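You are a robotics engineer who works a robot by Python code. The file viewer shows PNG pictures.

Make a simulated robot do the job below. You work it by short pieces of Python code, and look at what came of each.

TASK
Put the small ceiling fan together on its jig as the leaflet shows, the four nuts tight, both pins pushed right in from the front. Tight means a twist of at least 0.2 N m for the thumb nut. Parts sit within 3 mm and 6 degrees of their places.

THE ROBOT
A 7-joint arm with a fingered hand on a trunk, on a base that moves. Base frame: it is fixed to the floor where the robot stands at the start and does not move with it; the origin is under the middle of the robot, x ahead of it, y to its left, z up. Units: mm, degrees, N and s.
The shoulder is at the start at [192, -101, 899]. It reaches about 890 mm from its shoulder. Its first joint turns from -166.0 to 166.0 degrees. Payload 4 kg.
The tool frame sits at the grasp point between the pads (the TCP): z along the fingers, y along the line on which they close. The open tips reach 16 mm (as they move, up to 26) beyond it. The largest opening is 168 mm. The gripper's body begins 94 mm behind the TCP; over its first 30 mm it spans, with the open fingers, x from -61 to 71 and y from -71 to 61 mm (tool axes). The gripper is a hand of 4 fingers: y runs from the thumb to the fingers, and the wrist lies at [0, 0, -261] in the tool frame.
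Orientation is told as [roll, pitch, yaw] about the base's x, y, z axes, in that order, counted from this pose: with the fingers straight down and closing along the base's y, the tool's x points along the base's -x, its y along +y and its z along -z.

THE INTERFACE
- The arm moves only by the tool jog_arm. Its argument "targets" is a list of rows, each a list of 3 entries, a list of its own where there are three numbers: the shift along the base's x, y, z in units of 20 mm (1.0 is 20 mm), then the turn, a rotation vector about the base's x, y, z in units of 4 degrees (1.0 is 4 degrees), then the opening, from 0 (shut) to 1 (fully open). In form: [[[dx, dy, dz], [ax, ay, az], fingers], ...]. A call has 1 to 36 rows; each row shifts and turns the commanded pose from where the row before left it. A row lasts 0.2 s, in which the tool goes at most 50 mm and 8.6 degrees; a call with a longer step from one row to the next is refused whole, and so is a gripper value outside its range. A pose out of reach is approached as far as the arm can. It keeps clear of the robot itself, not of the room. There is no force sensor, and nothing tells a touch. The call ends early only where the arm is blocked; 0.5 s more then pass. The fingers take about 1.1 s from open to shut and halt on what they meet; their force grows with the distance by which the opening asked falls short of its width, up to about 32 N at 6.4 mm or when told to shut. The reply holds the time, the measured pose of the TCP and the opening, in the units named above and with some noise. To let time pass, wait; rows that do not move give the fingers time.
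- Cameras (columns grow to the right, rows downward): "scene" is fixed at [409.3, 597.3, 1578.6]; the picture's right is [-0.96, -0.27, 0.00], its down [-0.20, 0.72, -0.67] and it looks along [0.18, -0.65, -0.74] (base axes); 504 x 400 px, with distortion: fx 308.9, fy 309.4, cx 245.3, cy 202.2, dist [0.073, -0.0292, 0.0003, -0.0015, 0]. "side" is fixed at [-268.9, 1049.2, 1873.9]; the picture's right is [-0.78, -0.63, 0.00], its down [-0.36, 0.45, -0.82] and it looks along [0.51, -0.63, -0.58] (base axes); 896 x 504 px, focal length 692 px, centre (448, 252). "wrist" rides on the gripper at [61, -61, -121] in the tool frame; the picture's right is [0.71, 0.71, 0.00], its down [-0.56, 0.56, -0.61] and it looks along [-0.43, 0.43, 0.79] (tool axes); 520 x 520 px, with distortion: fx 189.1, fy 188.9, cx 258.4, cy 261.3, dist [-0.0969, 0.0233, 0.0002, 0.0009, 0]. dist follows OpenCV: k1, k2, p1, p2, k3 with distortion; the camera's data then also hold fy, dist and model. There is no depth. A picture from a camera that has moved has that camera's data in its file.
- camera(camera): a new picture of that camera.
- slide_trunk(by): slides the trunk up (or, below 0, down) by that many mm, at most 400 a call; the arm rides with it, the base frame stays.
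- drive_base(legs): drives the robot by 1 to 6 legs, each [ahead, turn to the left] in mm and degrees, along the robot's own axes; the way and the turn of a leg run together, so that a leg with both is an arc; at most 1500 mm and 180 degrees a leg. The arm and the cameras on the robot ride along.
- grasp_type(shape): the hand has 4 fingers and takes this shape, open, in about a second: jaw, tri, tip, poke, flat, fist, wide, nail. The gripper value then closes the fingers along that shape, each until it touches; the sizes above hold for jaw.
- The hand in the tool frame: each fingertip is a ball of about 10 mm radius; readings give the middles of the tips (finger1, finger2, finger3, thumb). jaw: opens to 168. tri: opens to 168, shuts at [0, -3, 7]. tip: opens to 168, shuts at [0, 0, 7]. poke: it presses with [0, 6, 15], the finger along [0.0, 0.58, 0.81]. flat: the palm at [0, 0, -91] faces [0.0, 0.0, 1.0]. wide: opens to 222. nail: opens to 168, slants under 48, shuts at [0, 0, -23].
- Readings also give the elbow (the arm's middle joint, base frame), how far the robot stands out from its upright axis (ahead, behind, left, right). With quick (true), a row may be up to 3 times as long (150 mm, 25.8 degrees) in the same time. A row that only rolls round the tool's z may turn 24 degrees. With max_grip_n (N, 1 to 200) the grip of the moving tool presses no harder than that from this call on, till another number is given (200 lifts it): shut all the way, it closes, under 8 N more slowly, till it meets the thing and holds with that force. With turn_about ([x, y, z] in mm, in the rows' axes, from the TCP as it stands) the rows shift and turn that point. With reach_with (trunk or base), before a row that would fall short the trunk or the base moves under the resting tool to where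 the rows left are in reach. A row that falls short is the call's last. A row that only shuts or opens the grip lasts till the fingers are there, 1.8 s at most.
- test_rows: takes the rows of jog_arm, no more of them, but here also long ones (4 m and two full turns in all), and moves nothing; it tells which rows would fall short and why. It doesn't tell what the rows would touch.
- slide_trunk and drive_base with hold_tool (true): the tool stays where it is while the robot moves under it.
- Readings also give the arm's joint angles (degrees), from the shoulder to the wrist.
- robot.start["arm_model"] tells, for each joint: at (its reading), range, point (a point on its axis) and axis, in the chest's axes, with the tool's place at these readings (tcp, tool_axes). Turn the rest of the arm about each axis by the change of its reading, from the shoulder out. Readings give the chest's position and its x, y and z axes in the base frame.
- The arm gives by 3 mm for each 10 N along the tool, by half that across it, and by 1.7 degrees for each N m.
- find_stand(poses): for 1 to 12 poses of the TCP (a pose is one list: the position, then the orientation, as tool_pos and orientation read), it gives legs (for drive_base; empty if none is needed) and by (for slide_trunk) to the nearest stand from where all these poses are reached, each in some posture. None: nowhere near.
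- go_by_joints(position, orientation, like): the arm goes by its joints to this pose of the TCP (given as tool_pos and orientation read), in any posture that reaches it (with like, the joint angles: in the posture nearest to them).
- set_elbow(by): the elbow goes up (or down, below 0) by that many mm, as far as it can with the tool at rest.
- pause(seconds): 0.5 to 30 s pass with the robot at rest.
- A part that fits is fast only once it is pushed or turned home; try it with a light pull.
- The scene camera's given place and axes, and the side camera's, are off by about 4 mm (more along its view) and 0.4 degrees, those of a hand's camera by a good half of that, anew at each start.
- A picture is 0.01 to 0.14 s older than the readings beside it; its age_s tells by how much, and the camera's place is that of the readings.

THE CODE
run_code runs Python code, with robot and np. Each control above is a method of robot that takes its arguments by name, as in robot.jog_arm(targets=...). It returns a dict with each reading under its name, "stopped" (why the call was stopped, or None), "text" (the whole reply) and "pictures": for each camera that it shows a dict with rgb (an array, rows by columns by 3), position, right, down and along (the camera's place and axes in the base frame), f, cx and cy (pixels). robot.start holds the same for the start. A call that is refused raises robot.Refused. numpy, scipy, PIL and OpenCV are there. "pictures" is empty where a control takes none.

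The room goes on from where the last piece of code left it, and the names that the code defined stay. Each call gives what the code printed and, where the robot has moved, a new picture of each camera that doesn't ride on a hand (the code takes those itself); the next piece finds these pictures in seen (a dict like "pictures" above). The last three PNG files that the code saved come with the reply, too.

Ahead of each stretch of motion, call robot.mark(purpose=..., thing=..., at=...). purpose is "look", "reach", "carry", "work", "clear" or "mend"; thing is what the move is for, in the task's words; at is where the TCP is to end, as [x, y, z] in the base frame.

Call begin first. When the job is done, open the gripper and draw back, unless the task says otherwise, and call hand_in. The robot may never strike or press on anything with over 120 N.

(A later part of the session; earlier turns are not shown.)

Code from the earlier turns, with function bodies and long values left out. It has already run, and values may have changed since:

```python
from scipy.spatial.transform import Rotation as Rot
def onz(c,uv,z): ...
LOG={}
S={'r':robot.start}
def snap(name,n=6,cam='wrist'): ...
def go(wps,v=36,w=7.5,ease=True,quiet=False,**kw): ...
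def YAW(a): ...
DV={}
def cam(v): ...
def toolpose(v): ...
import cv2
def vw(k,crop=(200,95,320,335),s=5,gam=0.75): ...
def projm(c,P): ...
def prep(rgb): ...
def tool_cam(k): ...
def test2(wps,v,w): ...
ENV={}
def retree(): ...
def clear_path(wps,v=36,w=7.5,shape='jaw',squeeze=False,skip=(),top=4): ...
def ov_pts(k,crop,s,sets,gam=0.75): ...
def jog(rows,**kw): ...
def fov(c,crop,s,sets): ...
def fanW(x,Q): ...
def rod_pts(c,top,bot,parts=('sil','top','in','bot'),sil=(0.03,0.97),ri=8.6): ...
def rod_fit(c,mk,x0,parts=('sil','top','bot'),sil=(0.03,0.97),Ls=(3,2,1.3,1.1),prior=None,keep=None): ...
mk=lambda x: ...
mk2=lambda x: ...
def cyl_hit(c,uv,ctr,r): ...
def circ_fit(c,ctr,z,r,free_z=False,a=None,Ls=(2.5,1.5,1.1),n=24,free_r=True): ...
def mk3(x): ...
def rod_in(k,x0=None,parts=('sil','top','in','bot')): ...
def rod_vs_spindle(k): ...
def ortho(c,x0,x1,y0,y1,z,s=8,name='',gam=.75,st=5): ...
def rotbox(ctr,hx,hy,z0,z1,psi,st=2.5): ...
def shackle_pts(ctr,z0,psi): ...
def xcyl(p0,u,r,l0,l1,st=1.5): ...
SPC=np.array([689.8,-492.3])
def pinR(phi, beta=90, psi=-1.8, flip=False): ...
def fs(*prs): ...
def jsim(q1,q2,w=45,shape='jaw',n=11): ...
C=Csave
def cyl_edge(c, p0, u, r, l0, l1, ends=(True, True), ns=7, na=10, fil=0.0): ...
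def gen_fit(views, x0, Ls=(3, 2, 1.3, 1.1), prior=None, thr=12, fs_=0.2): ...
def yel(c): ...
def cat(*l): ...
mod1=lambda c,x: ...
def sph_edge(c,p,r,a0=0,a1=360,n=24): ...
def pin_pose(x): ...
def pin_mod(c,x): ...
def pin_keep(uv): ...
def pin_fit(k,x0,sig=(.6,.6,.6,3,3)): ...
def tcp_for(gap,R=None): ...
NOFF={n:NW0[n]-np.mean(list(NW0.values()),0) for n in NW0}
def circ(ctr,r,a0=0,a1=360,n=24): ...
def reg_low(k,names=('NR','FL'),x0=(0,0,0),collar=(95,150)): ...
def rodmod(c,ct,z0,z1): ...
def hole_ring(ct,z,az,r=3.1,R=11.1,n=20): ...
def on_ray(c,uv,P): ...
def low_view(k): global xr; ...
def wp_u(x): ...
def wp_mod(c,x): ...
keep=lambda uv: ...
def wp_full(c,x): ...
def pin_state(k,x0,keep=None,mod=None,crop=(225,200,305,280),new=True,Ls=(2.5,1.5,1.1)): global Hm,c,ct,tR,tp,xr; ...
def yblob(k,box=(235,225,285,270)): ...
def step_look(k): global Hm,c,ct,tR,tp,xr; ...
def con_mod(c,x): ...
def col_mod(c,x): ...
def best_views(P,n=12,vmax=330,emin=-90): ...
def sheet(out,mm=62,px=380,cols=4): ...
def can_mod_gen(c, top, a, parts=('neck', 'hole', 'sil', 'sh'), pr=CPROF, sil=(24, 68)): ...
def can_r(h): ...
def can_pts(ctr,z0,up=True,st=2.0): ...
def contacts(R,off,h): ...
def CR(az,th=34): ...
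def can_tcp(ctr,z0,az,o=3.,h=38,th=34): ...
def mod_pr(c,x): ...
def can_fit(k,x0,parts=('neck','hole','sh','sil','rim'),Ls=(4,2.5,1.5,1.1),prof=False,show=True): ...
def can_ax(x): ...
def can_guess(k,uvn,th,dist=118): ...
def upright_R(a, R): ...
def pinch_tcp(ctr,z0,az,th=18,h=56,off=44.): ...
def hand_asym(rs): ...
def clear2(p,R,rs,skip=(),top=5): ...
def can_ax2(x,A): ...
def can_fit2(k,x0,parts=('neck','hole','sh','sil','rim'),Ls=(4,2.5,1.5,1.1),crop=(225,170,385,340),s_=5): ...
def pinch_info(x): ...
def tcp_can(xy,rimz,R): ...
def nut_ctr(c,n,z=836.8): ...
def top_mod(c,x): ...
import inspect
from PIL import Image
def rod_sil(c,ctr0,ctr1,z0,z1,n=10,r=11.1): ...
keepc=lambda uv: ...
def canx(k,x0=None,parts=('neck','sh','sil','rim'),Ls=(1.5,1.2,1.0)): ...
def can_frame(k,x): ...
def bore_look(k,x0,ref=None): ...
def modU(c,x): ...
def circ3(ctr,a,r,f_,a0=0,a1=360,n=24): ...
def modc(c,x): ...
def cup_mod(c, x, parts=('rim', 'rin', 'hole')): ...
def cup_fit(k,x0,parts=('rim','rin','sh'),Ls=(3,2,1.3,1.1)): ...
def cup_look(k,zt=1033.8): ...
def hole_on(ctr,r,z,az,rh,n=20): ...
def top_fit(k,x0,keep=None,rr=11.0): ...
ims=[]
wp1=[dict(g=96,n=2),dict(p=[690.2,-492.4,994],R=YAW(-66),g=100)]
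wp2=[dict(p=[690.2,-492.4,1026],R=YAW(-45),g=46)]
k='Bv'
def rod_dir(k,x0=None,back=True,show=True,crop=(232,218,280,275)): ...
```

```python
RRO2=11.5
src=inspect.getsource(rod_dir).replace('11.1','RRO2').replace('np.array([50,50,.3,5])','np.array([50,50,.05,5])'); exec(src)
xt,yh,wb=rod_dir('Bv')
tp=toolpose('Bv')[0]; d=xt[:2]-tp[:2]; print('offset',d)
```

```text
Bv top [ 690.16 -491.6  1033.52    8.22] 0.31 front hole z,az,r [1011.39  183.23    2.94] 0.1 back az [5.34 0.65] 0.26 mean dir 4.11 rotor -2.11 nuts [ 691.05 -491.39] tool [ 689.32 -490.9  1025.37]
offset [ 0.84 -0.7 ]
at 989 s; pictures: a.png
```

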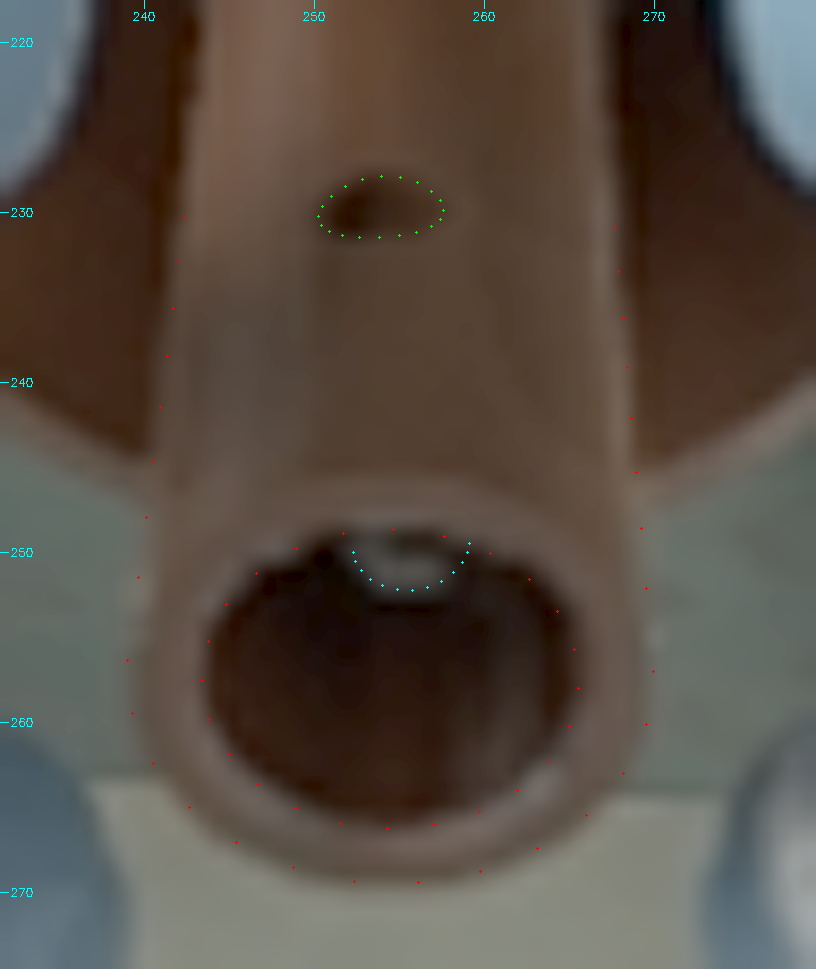

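```python
r=go(dict(d=[0.9,-0.8,-1],g=30,n=2),ease=False)
r=jog([[[0,0,0],[0,0,0],17/168.]],max_grip_n=6); C['g']=17/168.
k='Bw'; snap(k,8); DV[k]=np.zeros(6); print(S['r']['fingertips'])
robot.mark(purpose='work',thing='downrod',at=C['p'].tolist())
r=go(dict(turn=-6.3),w=2.5,ease=False)
k='Bx'; snap(k,12); DV[k]=np.zeros(6)
Image.fromarray(np.hstack([vw('Bw',(225,205,290,285),10,0.6),vw('Bx',(225,205,290,285),10,0.6)])).save('b.png')
xt2,yh2,wb2=rod_dir('Bx',x0=xt)
```

```text
t 990.8 pos [690.7, -491.5, 1023.4] ori [0.1, 0.0, -45.1] err [-0.4  1.7 -1.6] [ 0.07 -0.07 -0.1 ] w 28.9 q [58.7, -40.3, 23.6, 79.8, -0.6, 76.6, -65.3] cz 1088.7
t 991.7 pos [690.8, -491.4, 1023.0] ori [0.1, 0.0, -45.1] err [-0.3  1.8 -2. ] [0.07, -0.07, -0.1] w 20.3 q [58.7, -40.3, 23.6, 79.9, -0.5, 76.5, -65.3]
[[17.9, -0.4, 6.2], [-0.5, 18.0, 6.3], [-18.1, -0.1, 5.8], [-0.1, -18.9, 6.4]]
t 992.7 pos [689.1, -492.1, 1023.8] ori [0.1, 0.1, -51.0] err [-2.   1.1 -1.2] [ 0.14 -0.02  0.3 ] w 20.3 q [58.0, -39.3, 23.4, 80.0, -0.6, 76.6, -59.6] cz 1088.7
Bx top [ 689.47 -493.67 1033.5     8.3 ] 0.45 front hole z,az,r [1011.29  174.39    2.99] 0.15 back az [-2.83  0.79] 0.45 mean dir -4.44 rotor -2.40 nuts [ 690.68 -492.37] tool [ 689.93 -493.84 1024.1 ]
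at 993 s; pictures: scene, side, b.png, a.png
```

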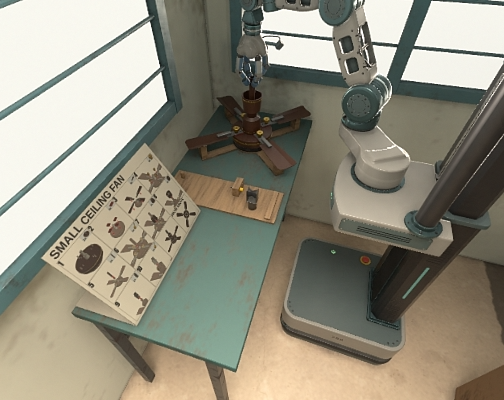

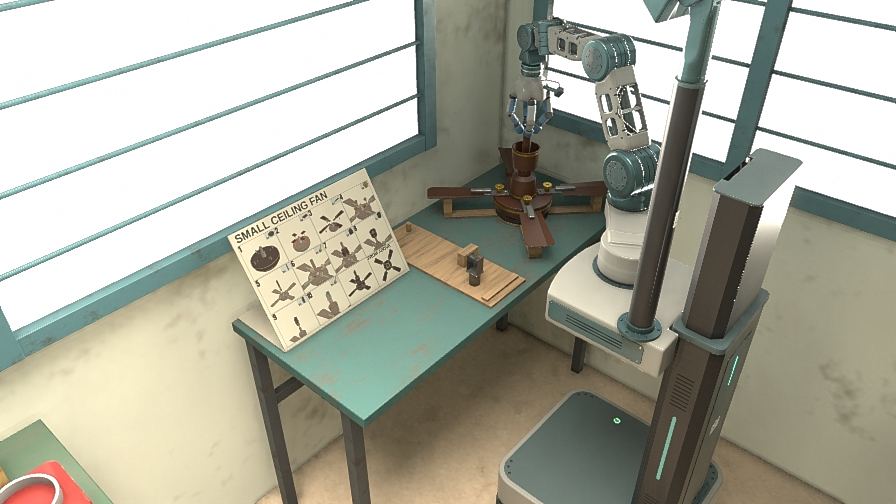

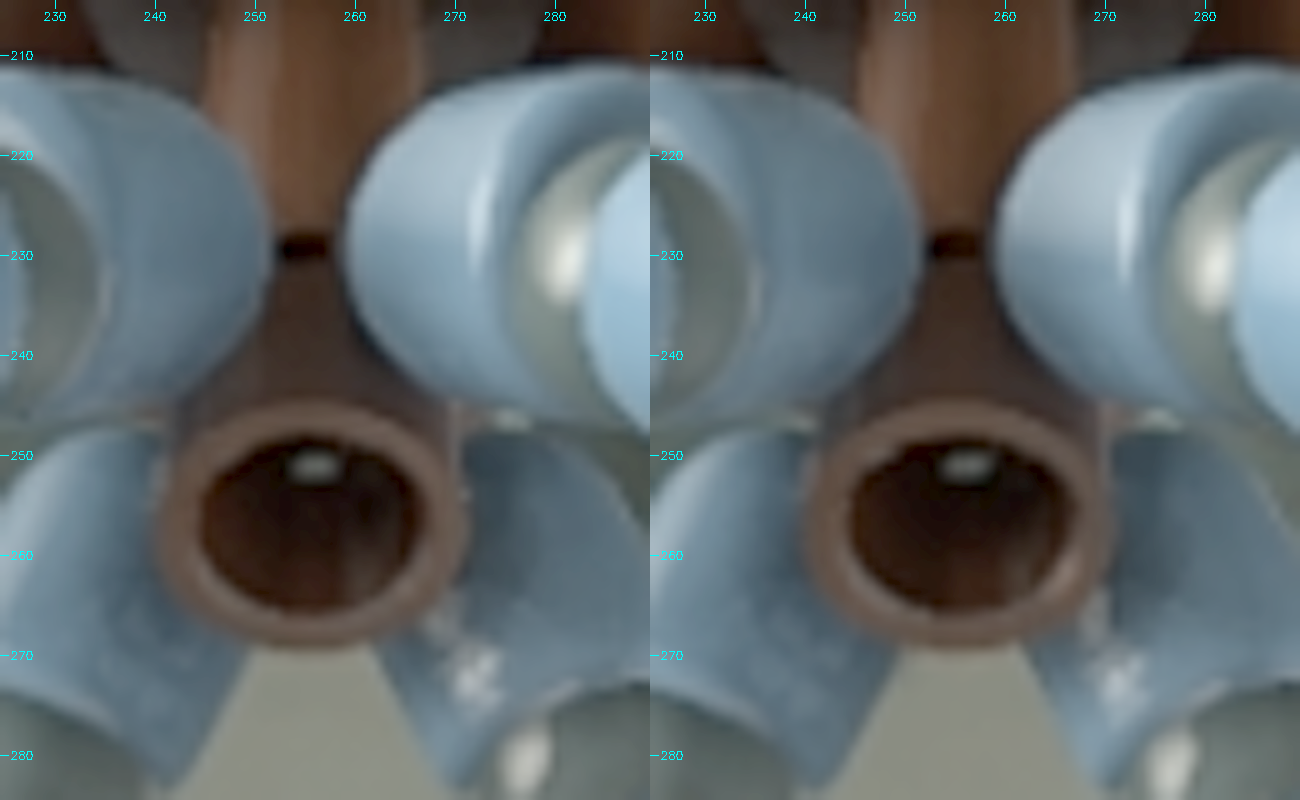

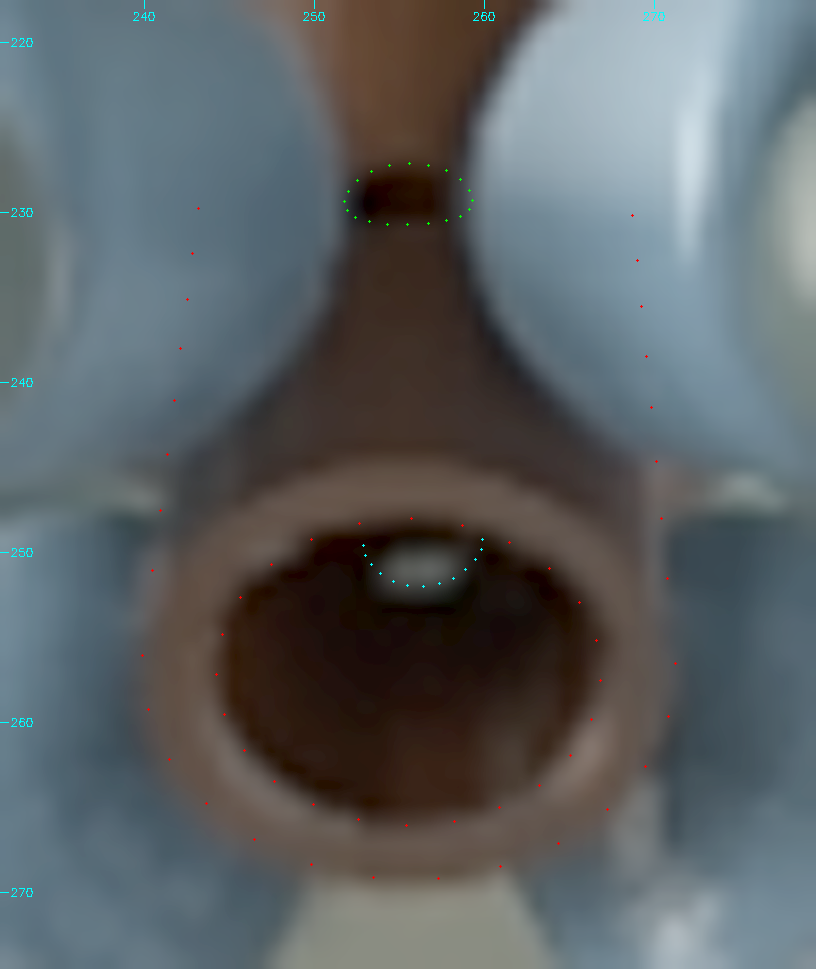

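```python
robot.mark(purpose='clear',thing='downrod',at=[693,-430,1050])
r=jog([[[0,0,0],[0,0,0],56/168.]]); C['g']=56/168.
k='By'; snap(k,12); DV[k]=np.zeros(6); xt2,yh2,wb2=rod_dir(k,x0=xt)
wp=[dict(p=[692,-470,1046],g=66,v=22),dict(p=[690,-425,1052]),dict(p=[600,-170,930],R=YAW(-2.6),g=56),dict(p=[586.5,-115.3,872])]
print(clear_path(wp,34,7.5,top=5)); test2(wp,34,7.5)
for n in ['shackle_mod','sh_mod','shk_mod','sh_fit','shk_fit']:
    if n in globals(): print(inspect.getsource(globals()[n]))
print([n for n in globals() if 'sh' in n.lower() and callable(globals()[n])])
```

```text
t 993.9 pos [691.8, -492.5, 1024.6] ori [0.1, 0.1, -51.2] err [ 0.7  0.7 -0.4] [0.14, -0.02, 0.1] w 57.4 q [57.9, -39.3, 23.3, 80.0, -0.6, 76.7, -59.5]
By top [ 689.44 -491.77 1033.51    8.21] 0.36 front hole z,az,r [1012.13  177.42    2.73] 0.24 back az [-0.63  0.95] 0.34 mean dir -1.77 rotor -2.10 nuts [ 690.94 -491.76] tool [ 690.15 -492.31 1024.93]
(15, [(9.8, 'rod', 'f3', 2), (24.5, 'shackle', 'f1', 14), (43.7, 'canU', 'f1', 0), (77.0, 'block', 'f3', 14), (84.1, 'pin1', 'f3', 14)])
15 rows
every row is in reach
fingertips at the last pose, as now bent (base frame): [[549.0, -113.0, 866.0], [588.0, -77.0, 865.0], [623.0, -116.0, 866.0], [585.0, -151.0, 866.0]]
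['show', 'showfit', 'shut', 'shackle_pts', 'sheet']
at 994 s; pictures: scene, side, a.png
```

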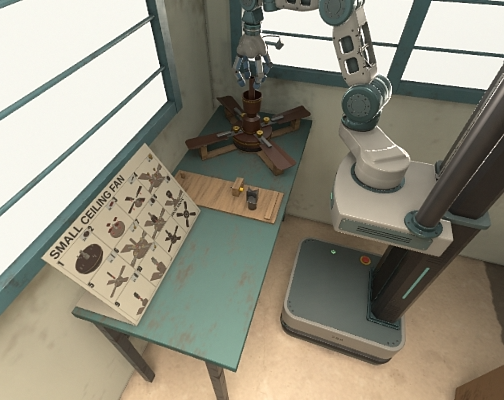

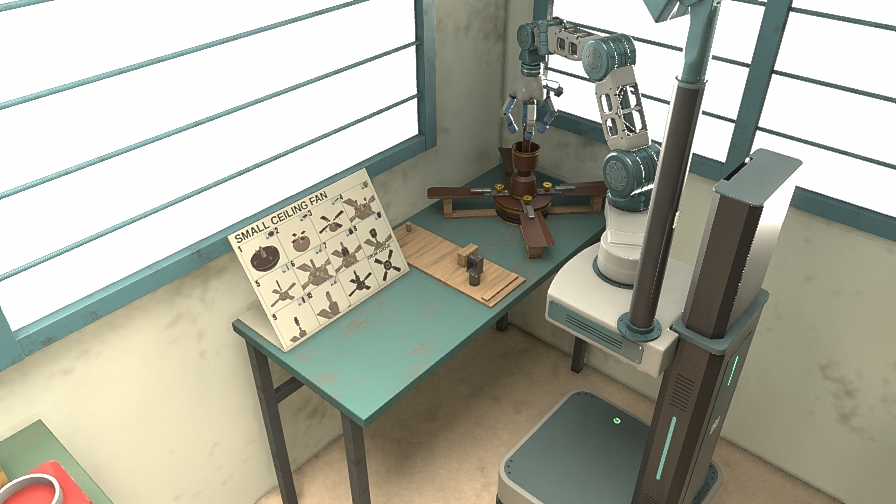

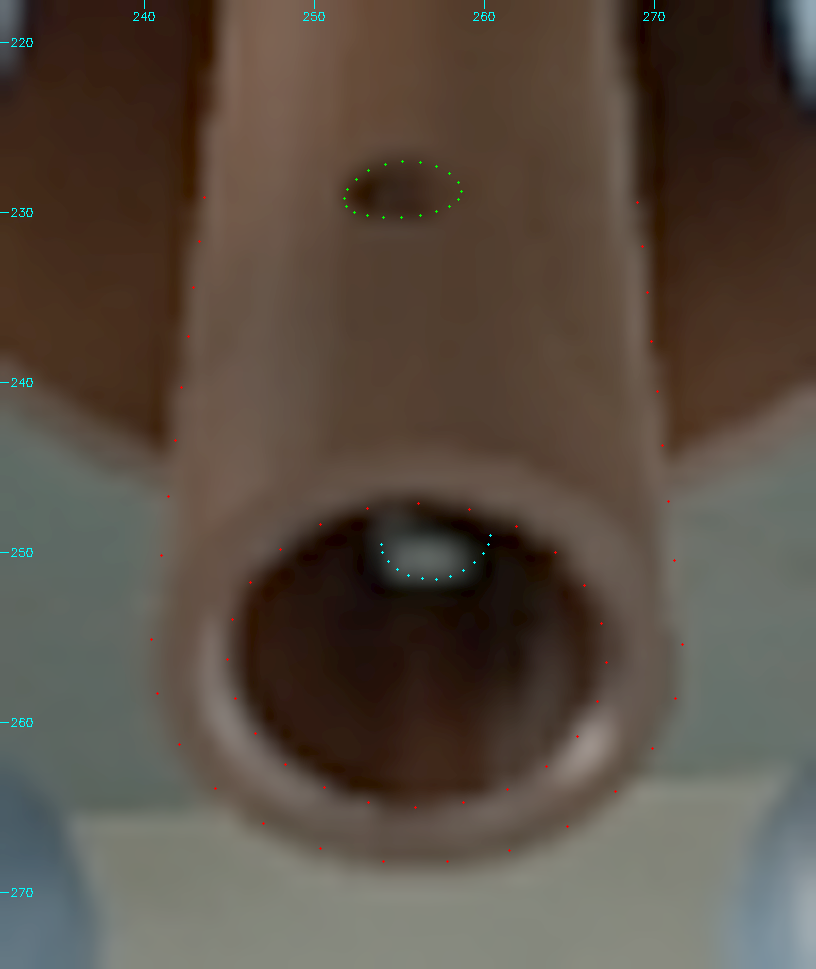

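```python
robot.mark(purpose='reach',thing='shackle',at=[586.5,-115.3,825])
r=go(wp,v=34,w=7.5)
k='Bz'; snap(k,10); DV[k]=np.zeros(6); print(toolpose(k)[0])
Image.fromarray(vw(k,(200,170,320,290),8,0.6)).save('a.png')
Image.fromarray(vw(k,(100,80,420,340),3,0.7)).save('b.png')
```

```text
t 997.3 pos [585.1, -111.6, 872.5] ori [-0.4, 0.1, -2.6] err [-1.4  3.7  0.5] [-0.4   0.12  0.  ] w 56.8 q [45.3, -86.5, 18.8, 120.3, 0.3, 41.2, -49.1] cz 1089.7
[ 582.12 -113.09  873.38]
at 997 s; pictures: scene, side, a.png, b.png
```

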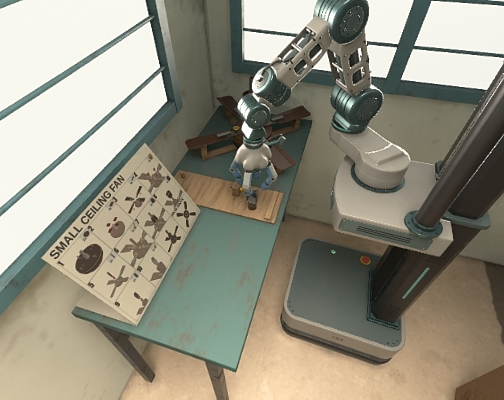

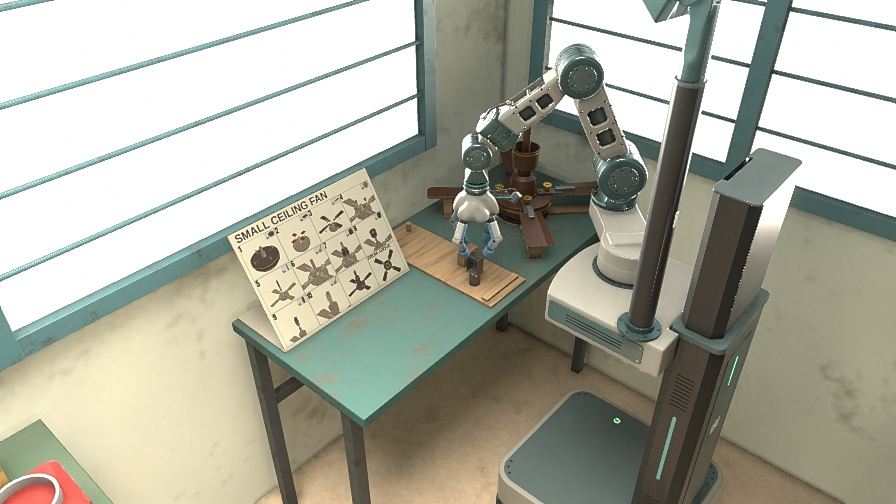

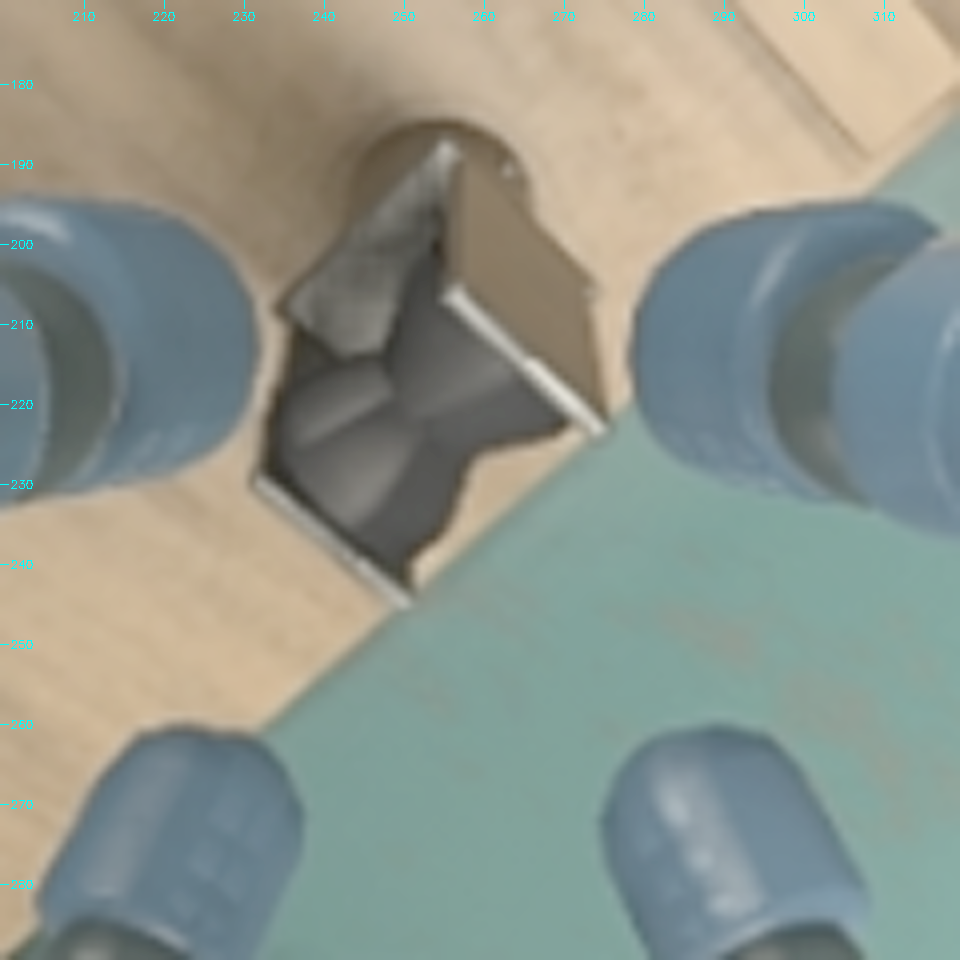

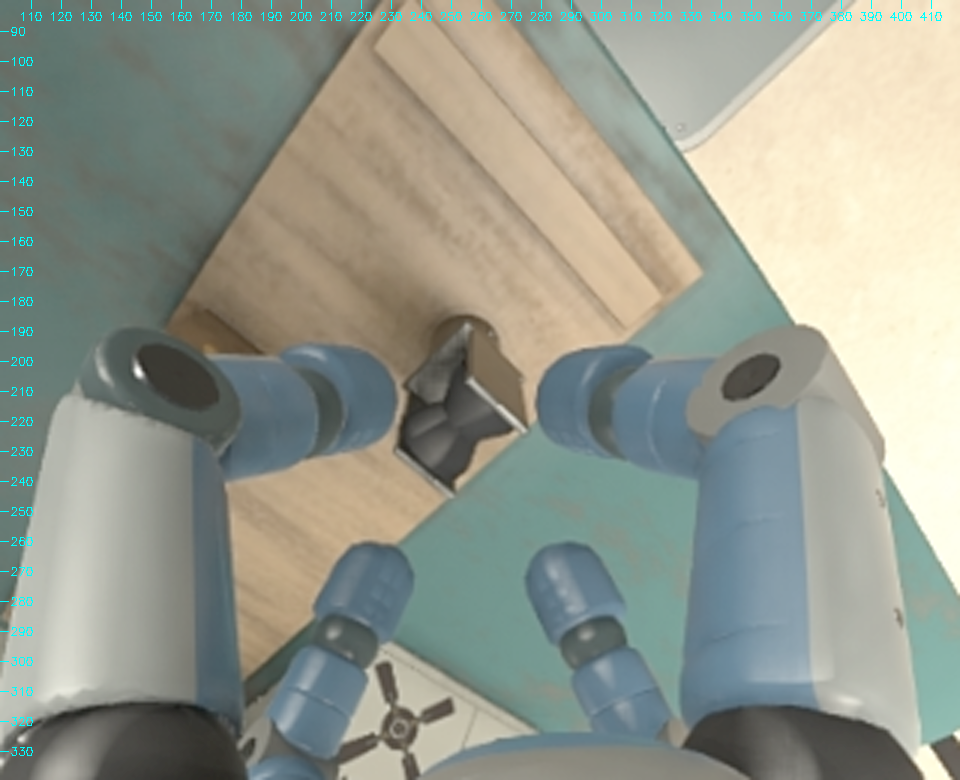

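```python
k='Bz'; c=cam(k)
pts=[(255.4,205.8),(275.3,223.2),(231.4,229.3),(250.6,245.0)]
Q=np.array([onz(c,p,836) for p in pts]); print(Q, Q.mean(0), np.linalg.norm(Q[0]-Q[1]),np.linalg.norm(Q[2]-Q[3]),np.linalg.norm(Q[:2].mean(0)-Q[2:].mean(0)))
print('dir',np.degrees(np.arctan2(*((Q[2:].mean(0)-Q[:2].mean(0))[[1,0]]))),[np.degrees(np.arctan2(*((Q[i+1]-Q[i])[[1,0]])))-90 for i in (0,2)])
m=lambda c,x: circ3(np.r_[x[:2],747.5],np.array([0,0,1.]),x[2],c['position']-np.r_[x[:2],0],-70,70,15)
x,s,sd=gen_fit([(c,prep(c['rgb']),m,None)],[Q.mean(0)[0],Q.mean(0)[1],15],Ls=(2.5,1.5,1.1)); print(x,s,sd)
print(cyl_hit(c,np.array([262.9,190.4]),x[:2],15))
Image.fromarray(ov_pts(k,(225,175,285,250),14,[(m(c,x)[0],(0,255,0)),(Q,(255,0,0))],0.6)).save('a.png')
# earlier in-hand pictures of the shackle
print([ (kk,np.round(LOG[kk]['read']['tool_pos']).tolist(),LOG[kk]['read']['grip_width']) for kk in LOG if 'read' in LOG[kk] and abs(LOG[kk]['read']['tool_pos'][0]-590)<25 and -175<LOG[kk]['read']['tool_pos'][1]<-100 and LOG[kk]['f']<200])
```

```text
[[ 566.49 -127.94  836.  ]
 [ 566.53 -103.29  836.  ]
 [ 598.82 -129.23  836.  ]
 [ 599.86 -104.34  836.  ]] [ 582.92 -116.2   836.  ] 24.650857442558504 24.917760462799613 32.8461755160506
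dir -2.046656616382532 [np.float64(-0.07352860498784253), np.float64(-2.3916472414912704)]
[ 584.   -115.45   15.83] 0.05 [0.19 0.16 0.18]
(np.float64(176.76550511242374), np.float64(755.9795946725574))
[('A9', [589.0, -163.0, 876.0], 56.9), ('Aa', [588.0, -163.0, 826.0], 22.1), ('Ab', [587.0, -116.0, 826.0], 22.6), ('Bz', [585.0, -112.0, 872.0], 56.8)]
at 997 s; pictures: a.png
```

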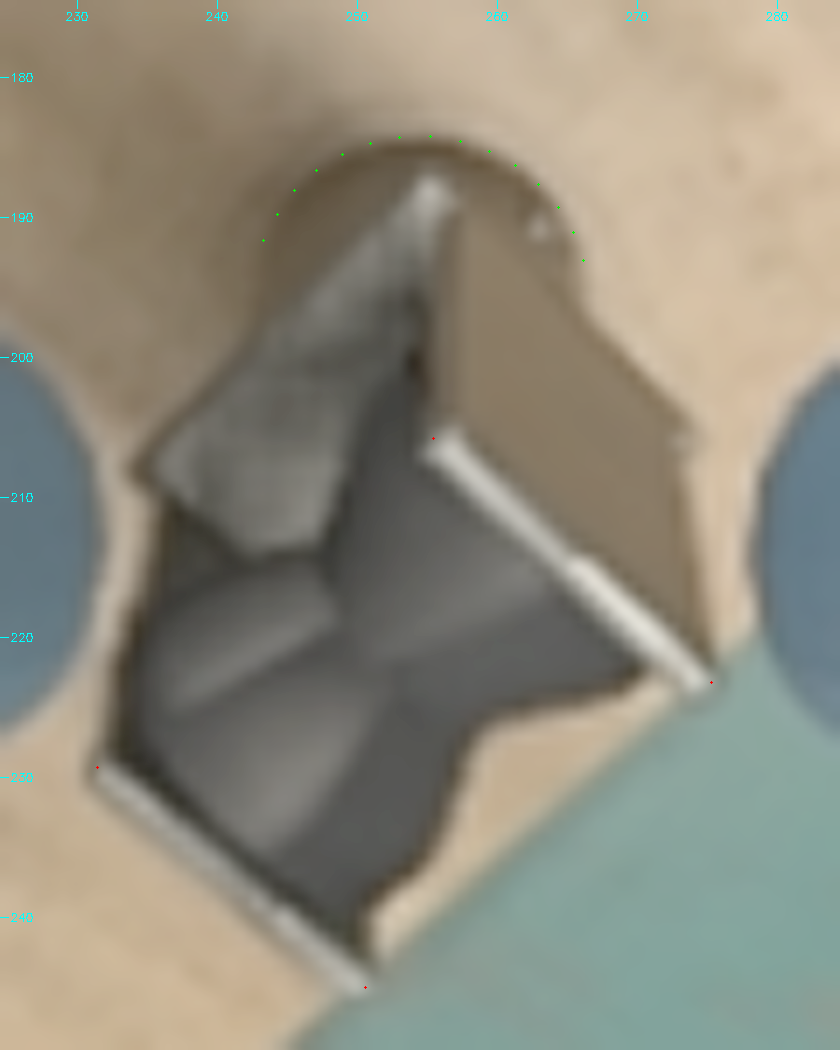

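```python
r=go([dict(p=[586.8,-116.8,852],R=YAW(-2.2)),dict(p=[586.8,-116.8,825],g=54)],v=18)
k='C0'; snap(k,8); DV[k]=np.zeros(6); tp,Rt=toolpose(k); print(tp)
# shackle edge model: x = top centre (3), yaw, tilt about its x, tilt about its y ; frame B0 gives nominal axes (u hole dir, e, up)
SHD=dict(hx=16.45,hy=12.4,H=88.5,r=15.3)
def sh_frame(x,B):
    return B@Rot.from_euler('zxy',x[3:6],degrees=True).as_matrix()
def sh_mod(c,x,B,parts=('top','bot','vert')):
    F=sh_frame(x,B); o=np.array(x[:3]); u,e,up=F.T; P=[];T=[]
    def line(a,b,n):
        for t in np.linspace(0,1,n): q=np.array(a)*(1-t)+np.array(b)*t; P.append(o+F@q); d=F@(np.array(b,float)-np.array(a)); T.append(d/np.linalg.norm(d))
    hx,hy=SHD['hx'],SHD['hy']
    if 'top' in parts:
        for sx in(-1,1):
            for dx in(-.95,.95): line([sx*hx+dx,-hy+2,0],[sx*hx+dx,hy-2,0],7)
    if 'vert' in parts:
        line([-hx-1,hy,-3],[-hx-1,hy,-40],6); line([hx+1,-hy,-3],[hx+1,-hy,-40],6)
    out=[(np.array(P),np.array(T))] if P else []
    if 'bot' in parts: out.append(circ3(o-SHD['H']*up,up,SHD['r'],c['position']-o,-65,65,14))
    return cat(*out)
BT=YAW(0).T@np.eye(3)   # shackle axes in the tool frame when hand yaw equals the hole direction
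def sh_fit(k,x0,parts=('top','bot'),Ls=(3,2,1.2,0.9),crop=(220,190,295,290),s_=10):
    c=tool_cam(k); Sx,N=hand_asym(np.linalg.norm(np.array(LOG[k]['read']['fingertips'])[:,:2],axis=1)); m=np.isin(N,['f1','th'])
    Q=projm(c,Sx[m,:3]); dep=(Sx[m,:3]-c['position'])@c['along']; RR=189*(Sx[m,3]+0.5)/dep+1.0
    mod=lambda c,x: sh_mod(c,x,BT,parts)
    P0=mod(c,np.array(x0,float))[0]; d0=(P0-c['position'])@c['along']
    keep=lambda uv:((np.linalg.norm(uv[:,None]-Q[None],axis=2)>RR[None])|(d0[:,None]<dep[None]-4)).all(1).astype(float)
    x,s,sd=gen_fit([(c,prep(c['rgb']),mod,keep)],x0,Ls=Ls,prior=(np.array(x0,float),np.array([9,9,2,9,3,3.]))); print(k,'shackle(tool)',x,s,sd)
    P=sh_mod(c,x,BT)[0]
    return x,fov(c,crop,s_,[(P,(0,255,0))])
xs0=np.r_[Rt.T@(np.array([583.0,-116.2,836])+np.array([3,1.5,0])*0-tp),0,0,0]; print(xs0)
xs,im=sh_fit(k,[0,0,-11,0,0,0]); xs2,im2=sh_fit('Aa',[0,0,-10,0,0,0]); Image.fromarray(np.hstack([im,im2])).save('a.png')
```

```text
t 998.5 pos [586.9, -114.8, 825.3] ori [-0.3, 0.1, -2.0] err [0.1 2.  0.3] [-0.3   0.11  0.2 ] w 54.5 q [44.8, -85.5, 26.3, 121.4, 0.2, 32.5, -50.0] cz 1089.7
[ 585.77 -115.95  826.36]
[ 2.76 -0.38 -9.64  0.    0.    0.  ]
C0 shackle(tool) [-1.08  4.33 -7.06 -2.1  -3.32  0.19] 0.51 [ 1.05 12.14  2.51  3.9   8.16  0.43]
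Aa shackle(tool) [-1.33 10.92 -8.5   0.52 -7.97  0.41] 0.43 [0.63 7.74 1.62 3.28 5.32 0.37]
at 999 s; pictures: scene, side, a.png
```

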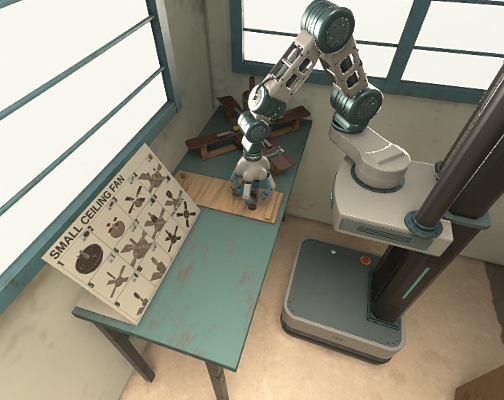

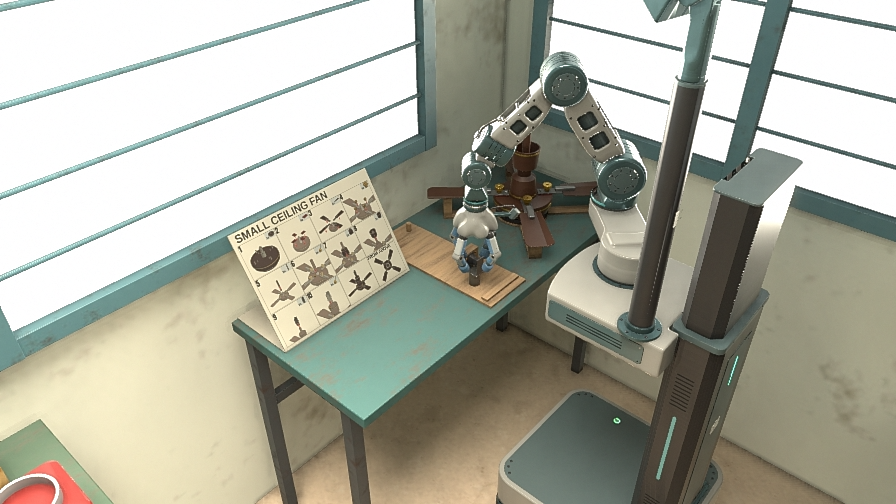

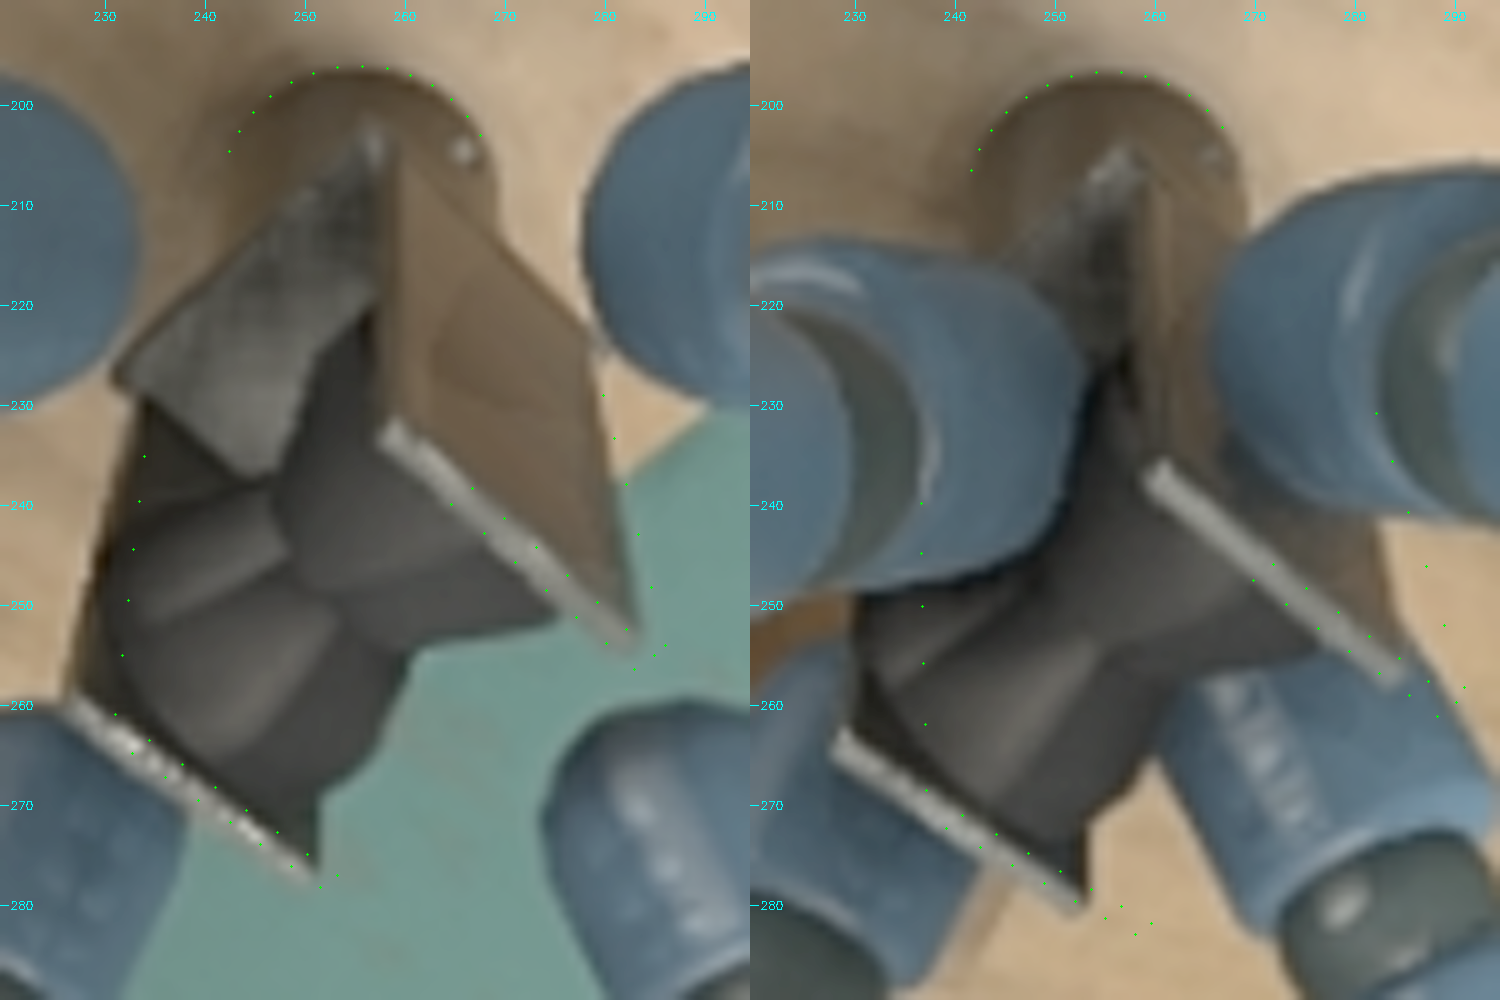

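```python
def sh_mod(c,x,B,parts=('top','bot','vert','end')):
    F=sh_frame(x,B); o=np.array(x[:3]); u,e,up=F.T; P=[];T=[]
    def line(a,b,n):
        for t in np.linspace(0,1,n): q=np.array(a)*(1-t)+np.array(b)*t; P.append(o+F@q); d=F@(np.array(b,float)-np.array(a)); T.append(d/np.linalg.norm(d))
    hx,hy=SHD['hx'],SHD['hy']
    if 'top' in parts:
        for sx in(-1,1):
            for dx in(-.95,.95): line([sx*hx+dx,-hy+2,0],[sx*hx+dx,hy-2,0],7)
    if 'end' in parts:
        for sx in(-1,1):
            for sy in(-1,1): line([sx*hx-.3,sy*hy,0],[sx*hx+.3,sy*hy,0],3)
    if 'vert' in parts:
        line([-hx-1,hy,-3],[-hx-1,hy,-12],3); line([hx+1,-hy,-3],[hx+1,-hy,-12],3)
    out=[(np.array(P),np.array(T))] if P else []
    if 'bot' in parts: out.append(circ3(o-SHD['H']*up,up,SHD['r'],c['position']-o,-65,65,14))
    return cat(*out)
tc=tool_cam('C0'); Q=np.array([onz(tc,p,-10) for p in [(257.8,232.3),(284,254.7),(226,259.8),(251.5,278)]]); print(Q,Q.mean(0))
PA=('top','bot','end','vert')
xs,im=sh_fit('C0',np.r_[Q.mean(0),0,0,0],PA,Ls=(1.5,1.2,.9)); xs2,im2=sh_fit('Aa',[0,0.5,-11,0,0,0],PA,Ls=(2,1.2,.9)); Image.fromarray(np.hstack([im,im2])).save('a.png')
```

```text
[[ 16.64 -14.04 -10.  ]
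 [ 17.01  12.38 -10.  ]
 [-16.33 -14.39 -10.  ]
 [-16.25  11.67 -10.  ]] [  0.27  -1.09 -10.  ]
C0 shackle(tool) [  0.33  -1.89 -10.3   -1.44   0.5   -0.21] 0.48 [0.35 0.31 0.71 0.57 0.23 0.19]
Aa shackle(tool) [ -0.52   1.33 -11.33   0.29  -1.63   0.17] 0.43 [0.25 0.32 0.51 0.48 0.22 0.15]
at 999 s; pictures: a.png
```

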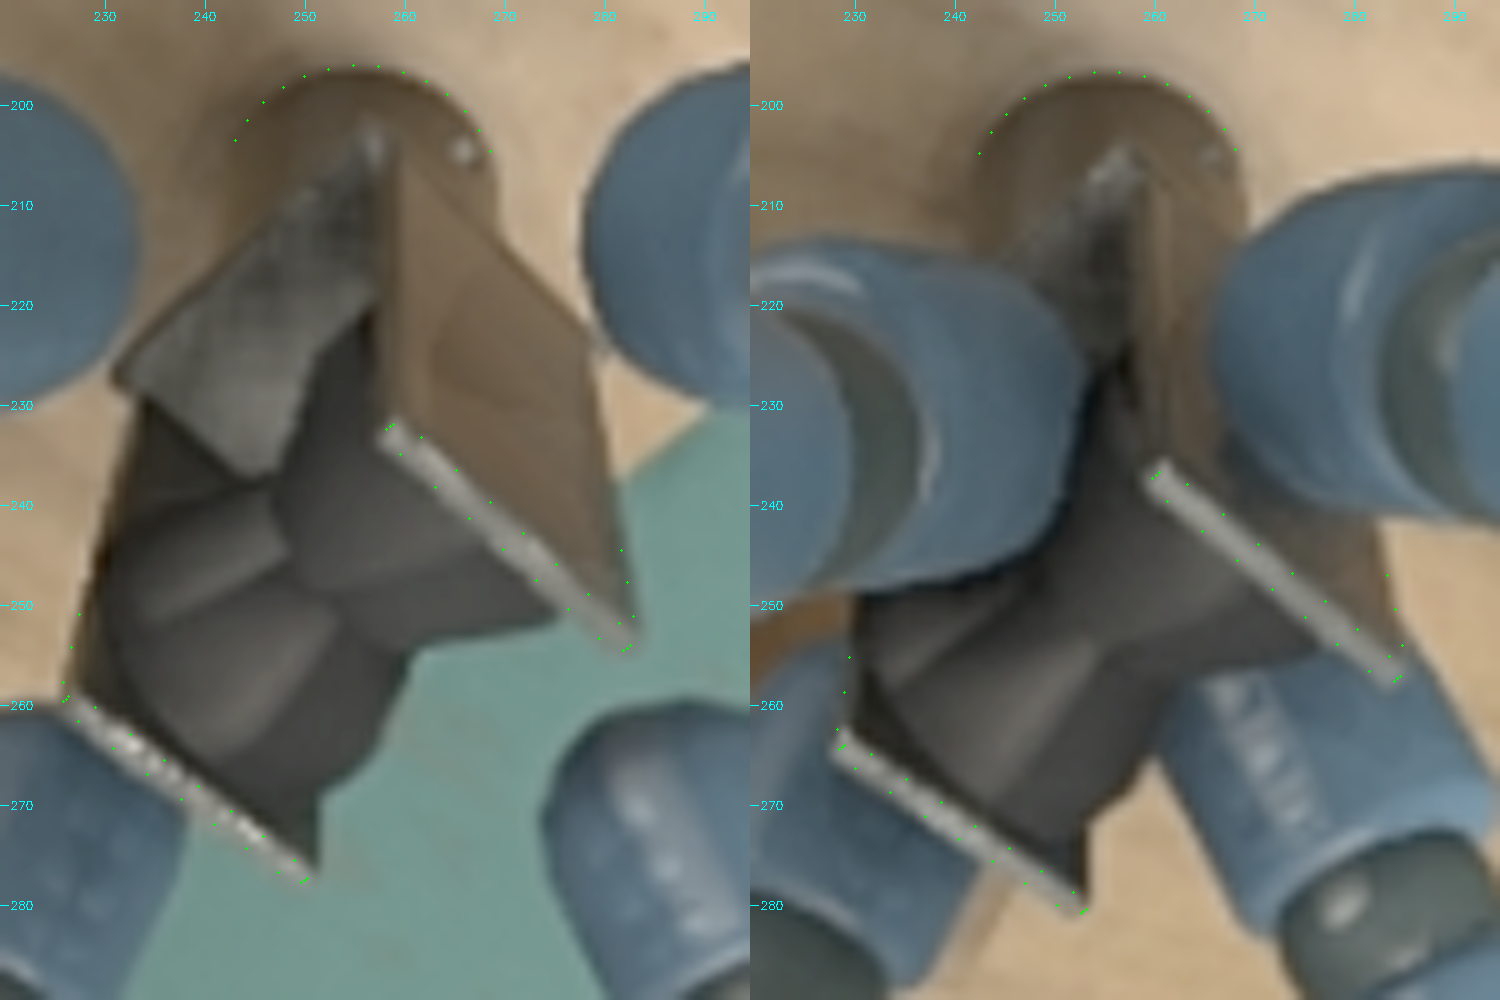

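```python
SHD['hy']=12.9
r=go(dict(d=[-0.3,-2.0,0],g=44,n=2),ease=False)
r=jog([[[0,0,0],[0,0,0],10/168.]],max_grip_n=12); C['g']=10/168.
print(S['r']['fingertips'], LOG['Aa']['read']['fingertips'])
k='C1'; snap(k,8); DV[k]=np.zeros(6); xs,im=sh_fit(k,xs2,PA,Ls=(2,1.2,.9)); Image.fromarray(im).save('a.png')
wp=[dict(d=[0,0,50],v=14),dict(p=[610,-190,1000]),dict(p=[670,-380,1120]),dict(p=[690,-492.2,1126]),dict(p=[690,-492.2,1072])]
test2(wp,28,6)
```

```text
t 999.4 pos [587.3, -117.1, 824.1] ori [-0.2, 0.1, -2.1] err [ 0.8  1.7 -0.9] [-0.2   0.11  0.1 ] w 45.0 q [45.1, -85.5, 26.4, 121.7, 0.2, 32.1, -50.3] cz 1089.7
t 1000.6 pos [587.1, -117.9, 824.6] ori [-0.3, 0.1, -2.0] err [ 0.6  0.9 -0.4] [-0.3, 0.11, 0.2] w 28.8 q [45.2, -85.4, 26.3, 121.7, 0.2, 32.2, -50.4]
[[24.7, 0.1, 7.6], [-0.9, 18.2, 4.5], [-25.1, -0.4, 6.9], [0.0, -16.6, 3.2]] [[23.3, 0.6, 4.9], [0.4, 18.0, 7.0], [-26.1, 0.3, 5.8], [-0.5, -16.4, 5.8]]
C1 shackle(tool) [-0.69  1.35 -9.95 -0.68  0.64  0.23] 0.5 [0.34 0.37 0.74 0.51 0.21 0.19]
25 rows
every row is in reach
fingertips at the last pose, as now bent (base frame): [[664.0, -490.0, 1065.0], [690.0, -473.0, 1068.0], [714.0, -492.0, 1065.0], [689.0, -508.0, 1069.0]]
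at 1001 s; pictures: scene, side, a.png
```

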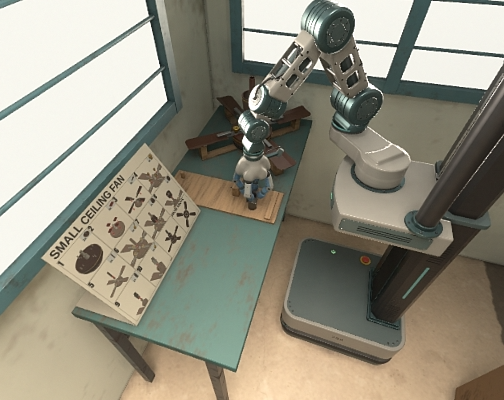

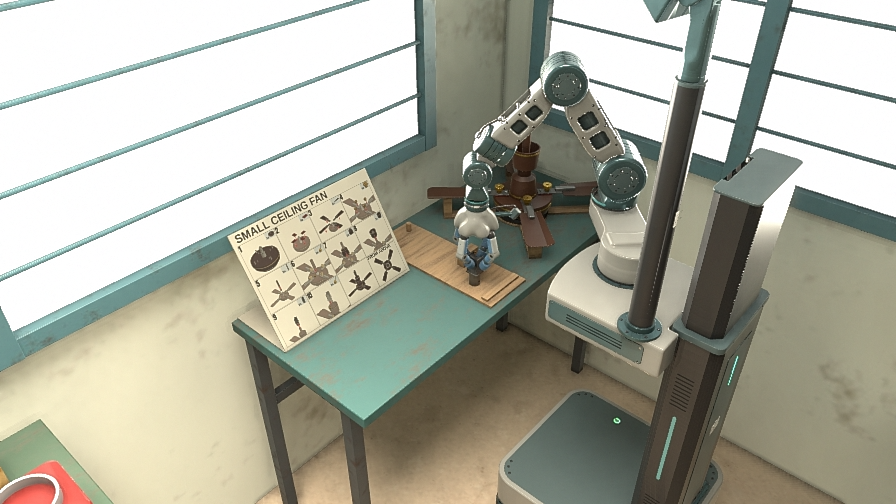

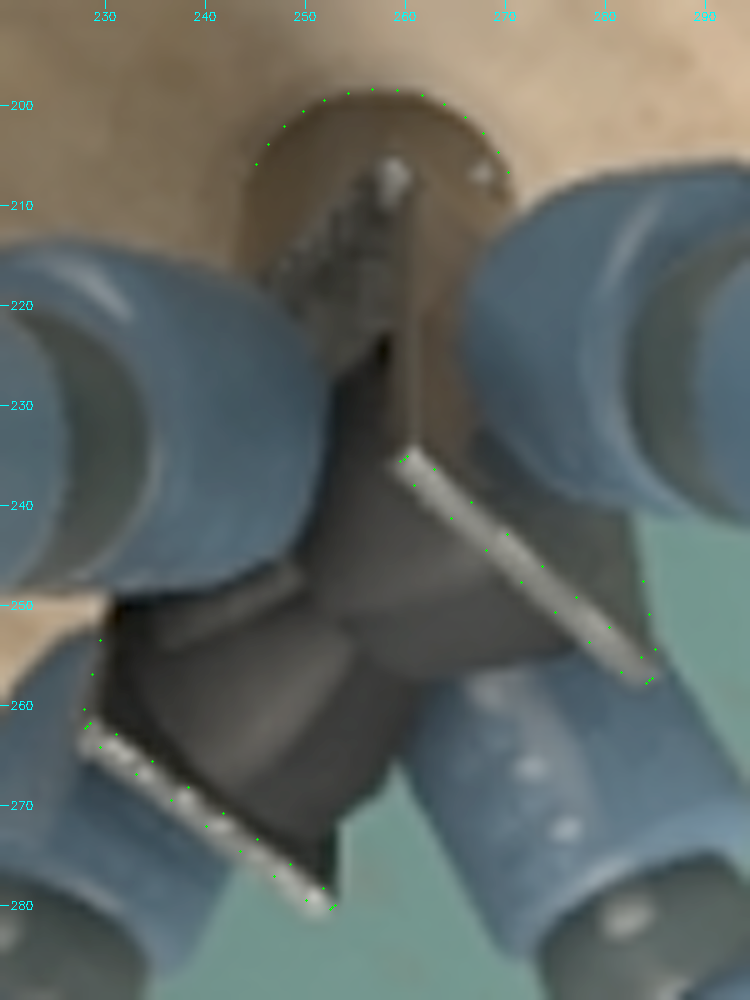

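```python
robot.mark(purpose='carry',thing='shackle',at=[690,-492.2,1076])
r=go([dict(d=[0,0,30],v=10),dict(d=[5,-15,50],v=22)],v=22,w=6)
k='C2'; snap(k,6); DV[k]=np.zeros(6); x,im=sh_fit(k,xs,PA,Ls=(3,2,1.2,.9)); print(S['r']['fingertips']); Image.fromarray(im).save('a.png')
```

```text
t 1002.5 pos [591.0, -132.4, 904.2] ori [-0.2, 0.0, -2.1] err [-0.5  1.4 -0.8] [-0.2   0.01  0.1 ] w 28.8 q [46.0, -83.4, 13.3, 120.4, 0.2, 46.5, -53.3] cz 1089.7
C2 shackle(tool) [-1.74  1.37 -7.46 -2.56  1.27  0.85] 0.52 [0.54 0.6  1.28 0.69 0.28 0.24]
[[24.7, 0.1, 7.6], [-0.9, 18.2, 4.5], [-25.1, -0.4, 6.9], [-0.2, -17.2, 4.2]]
at 1003 s; pictures: scene, side, a.png
```

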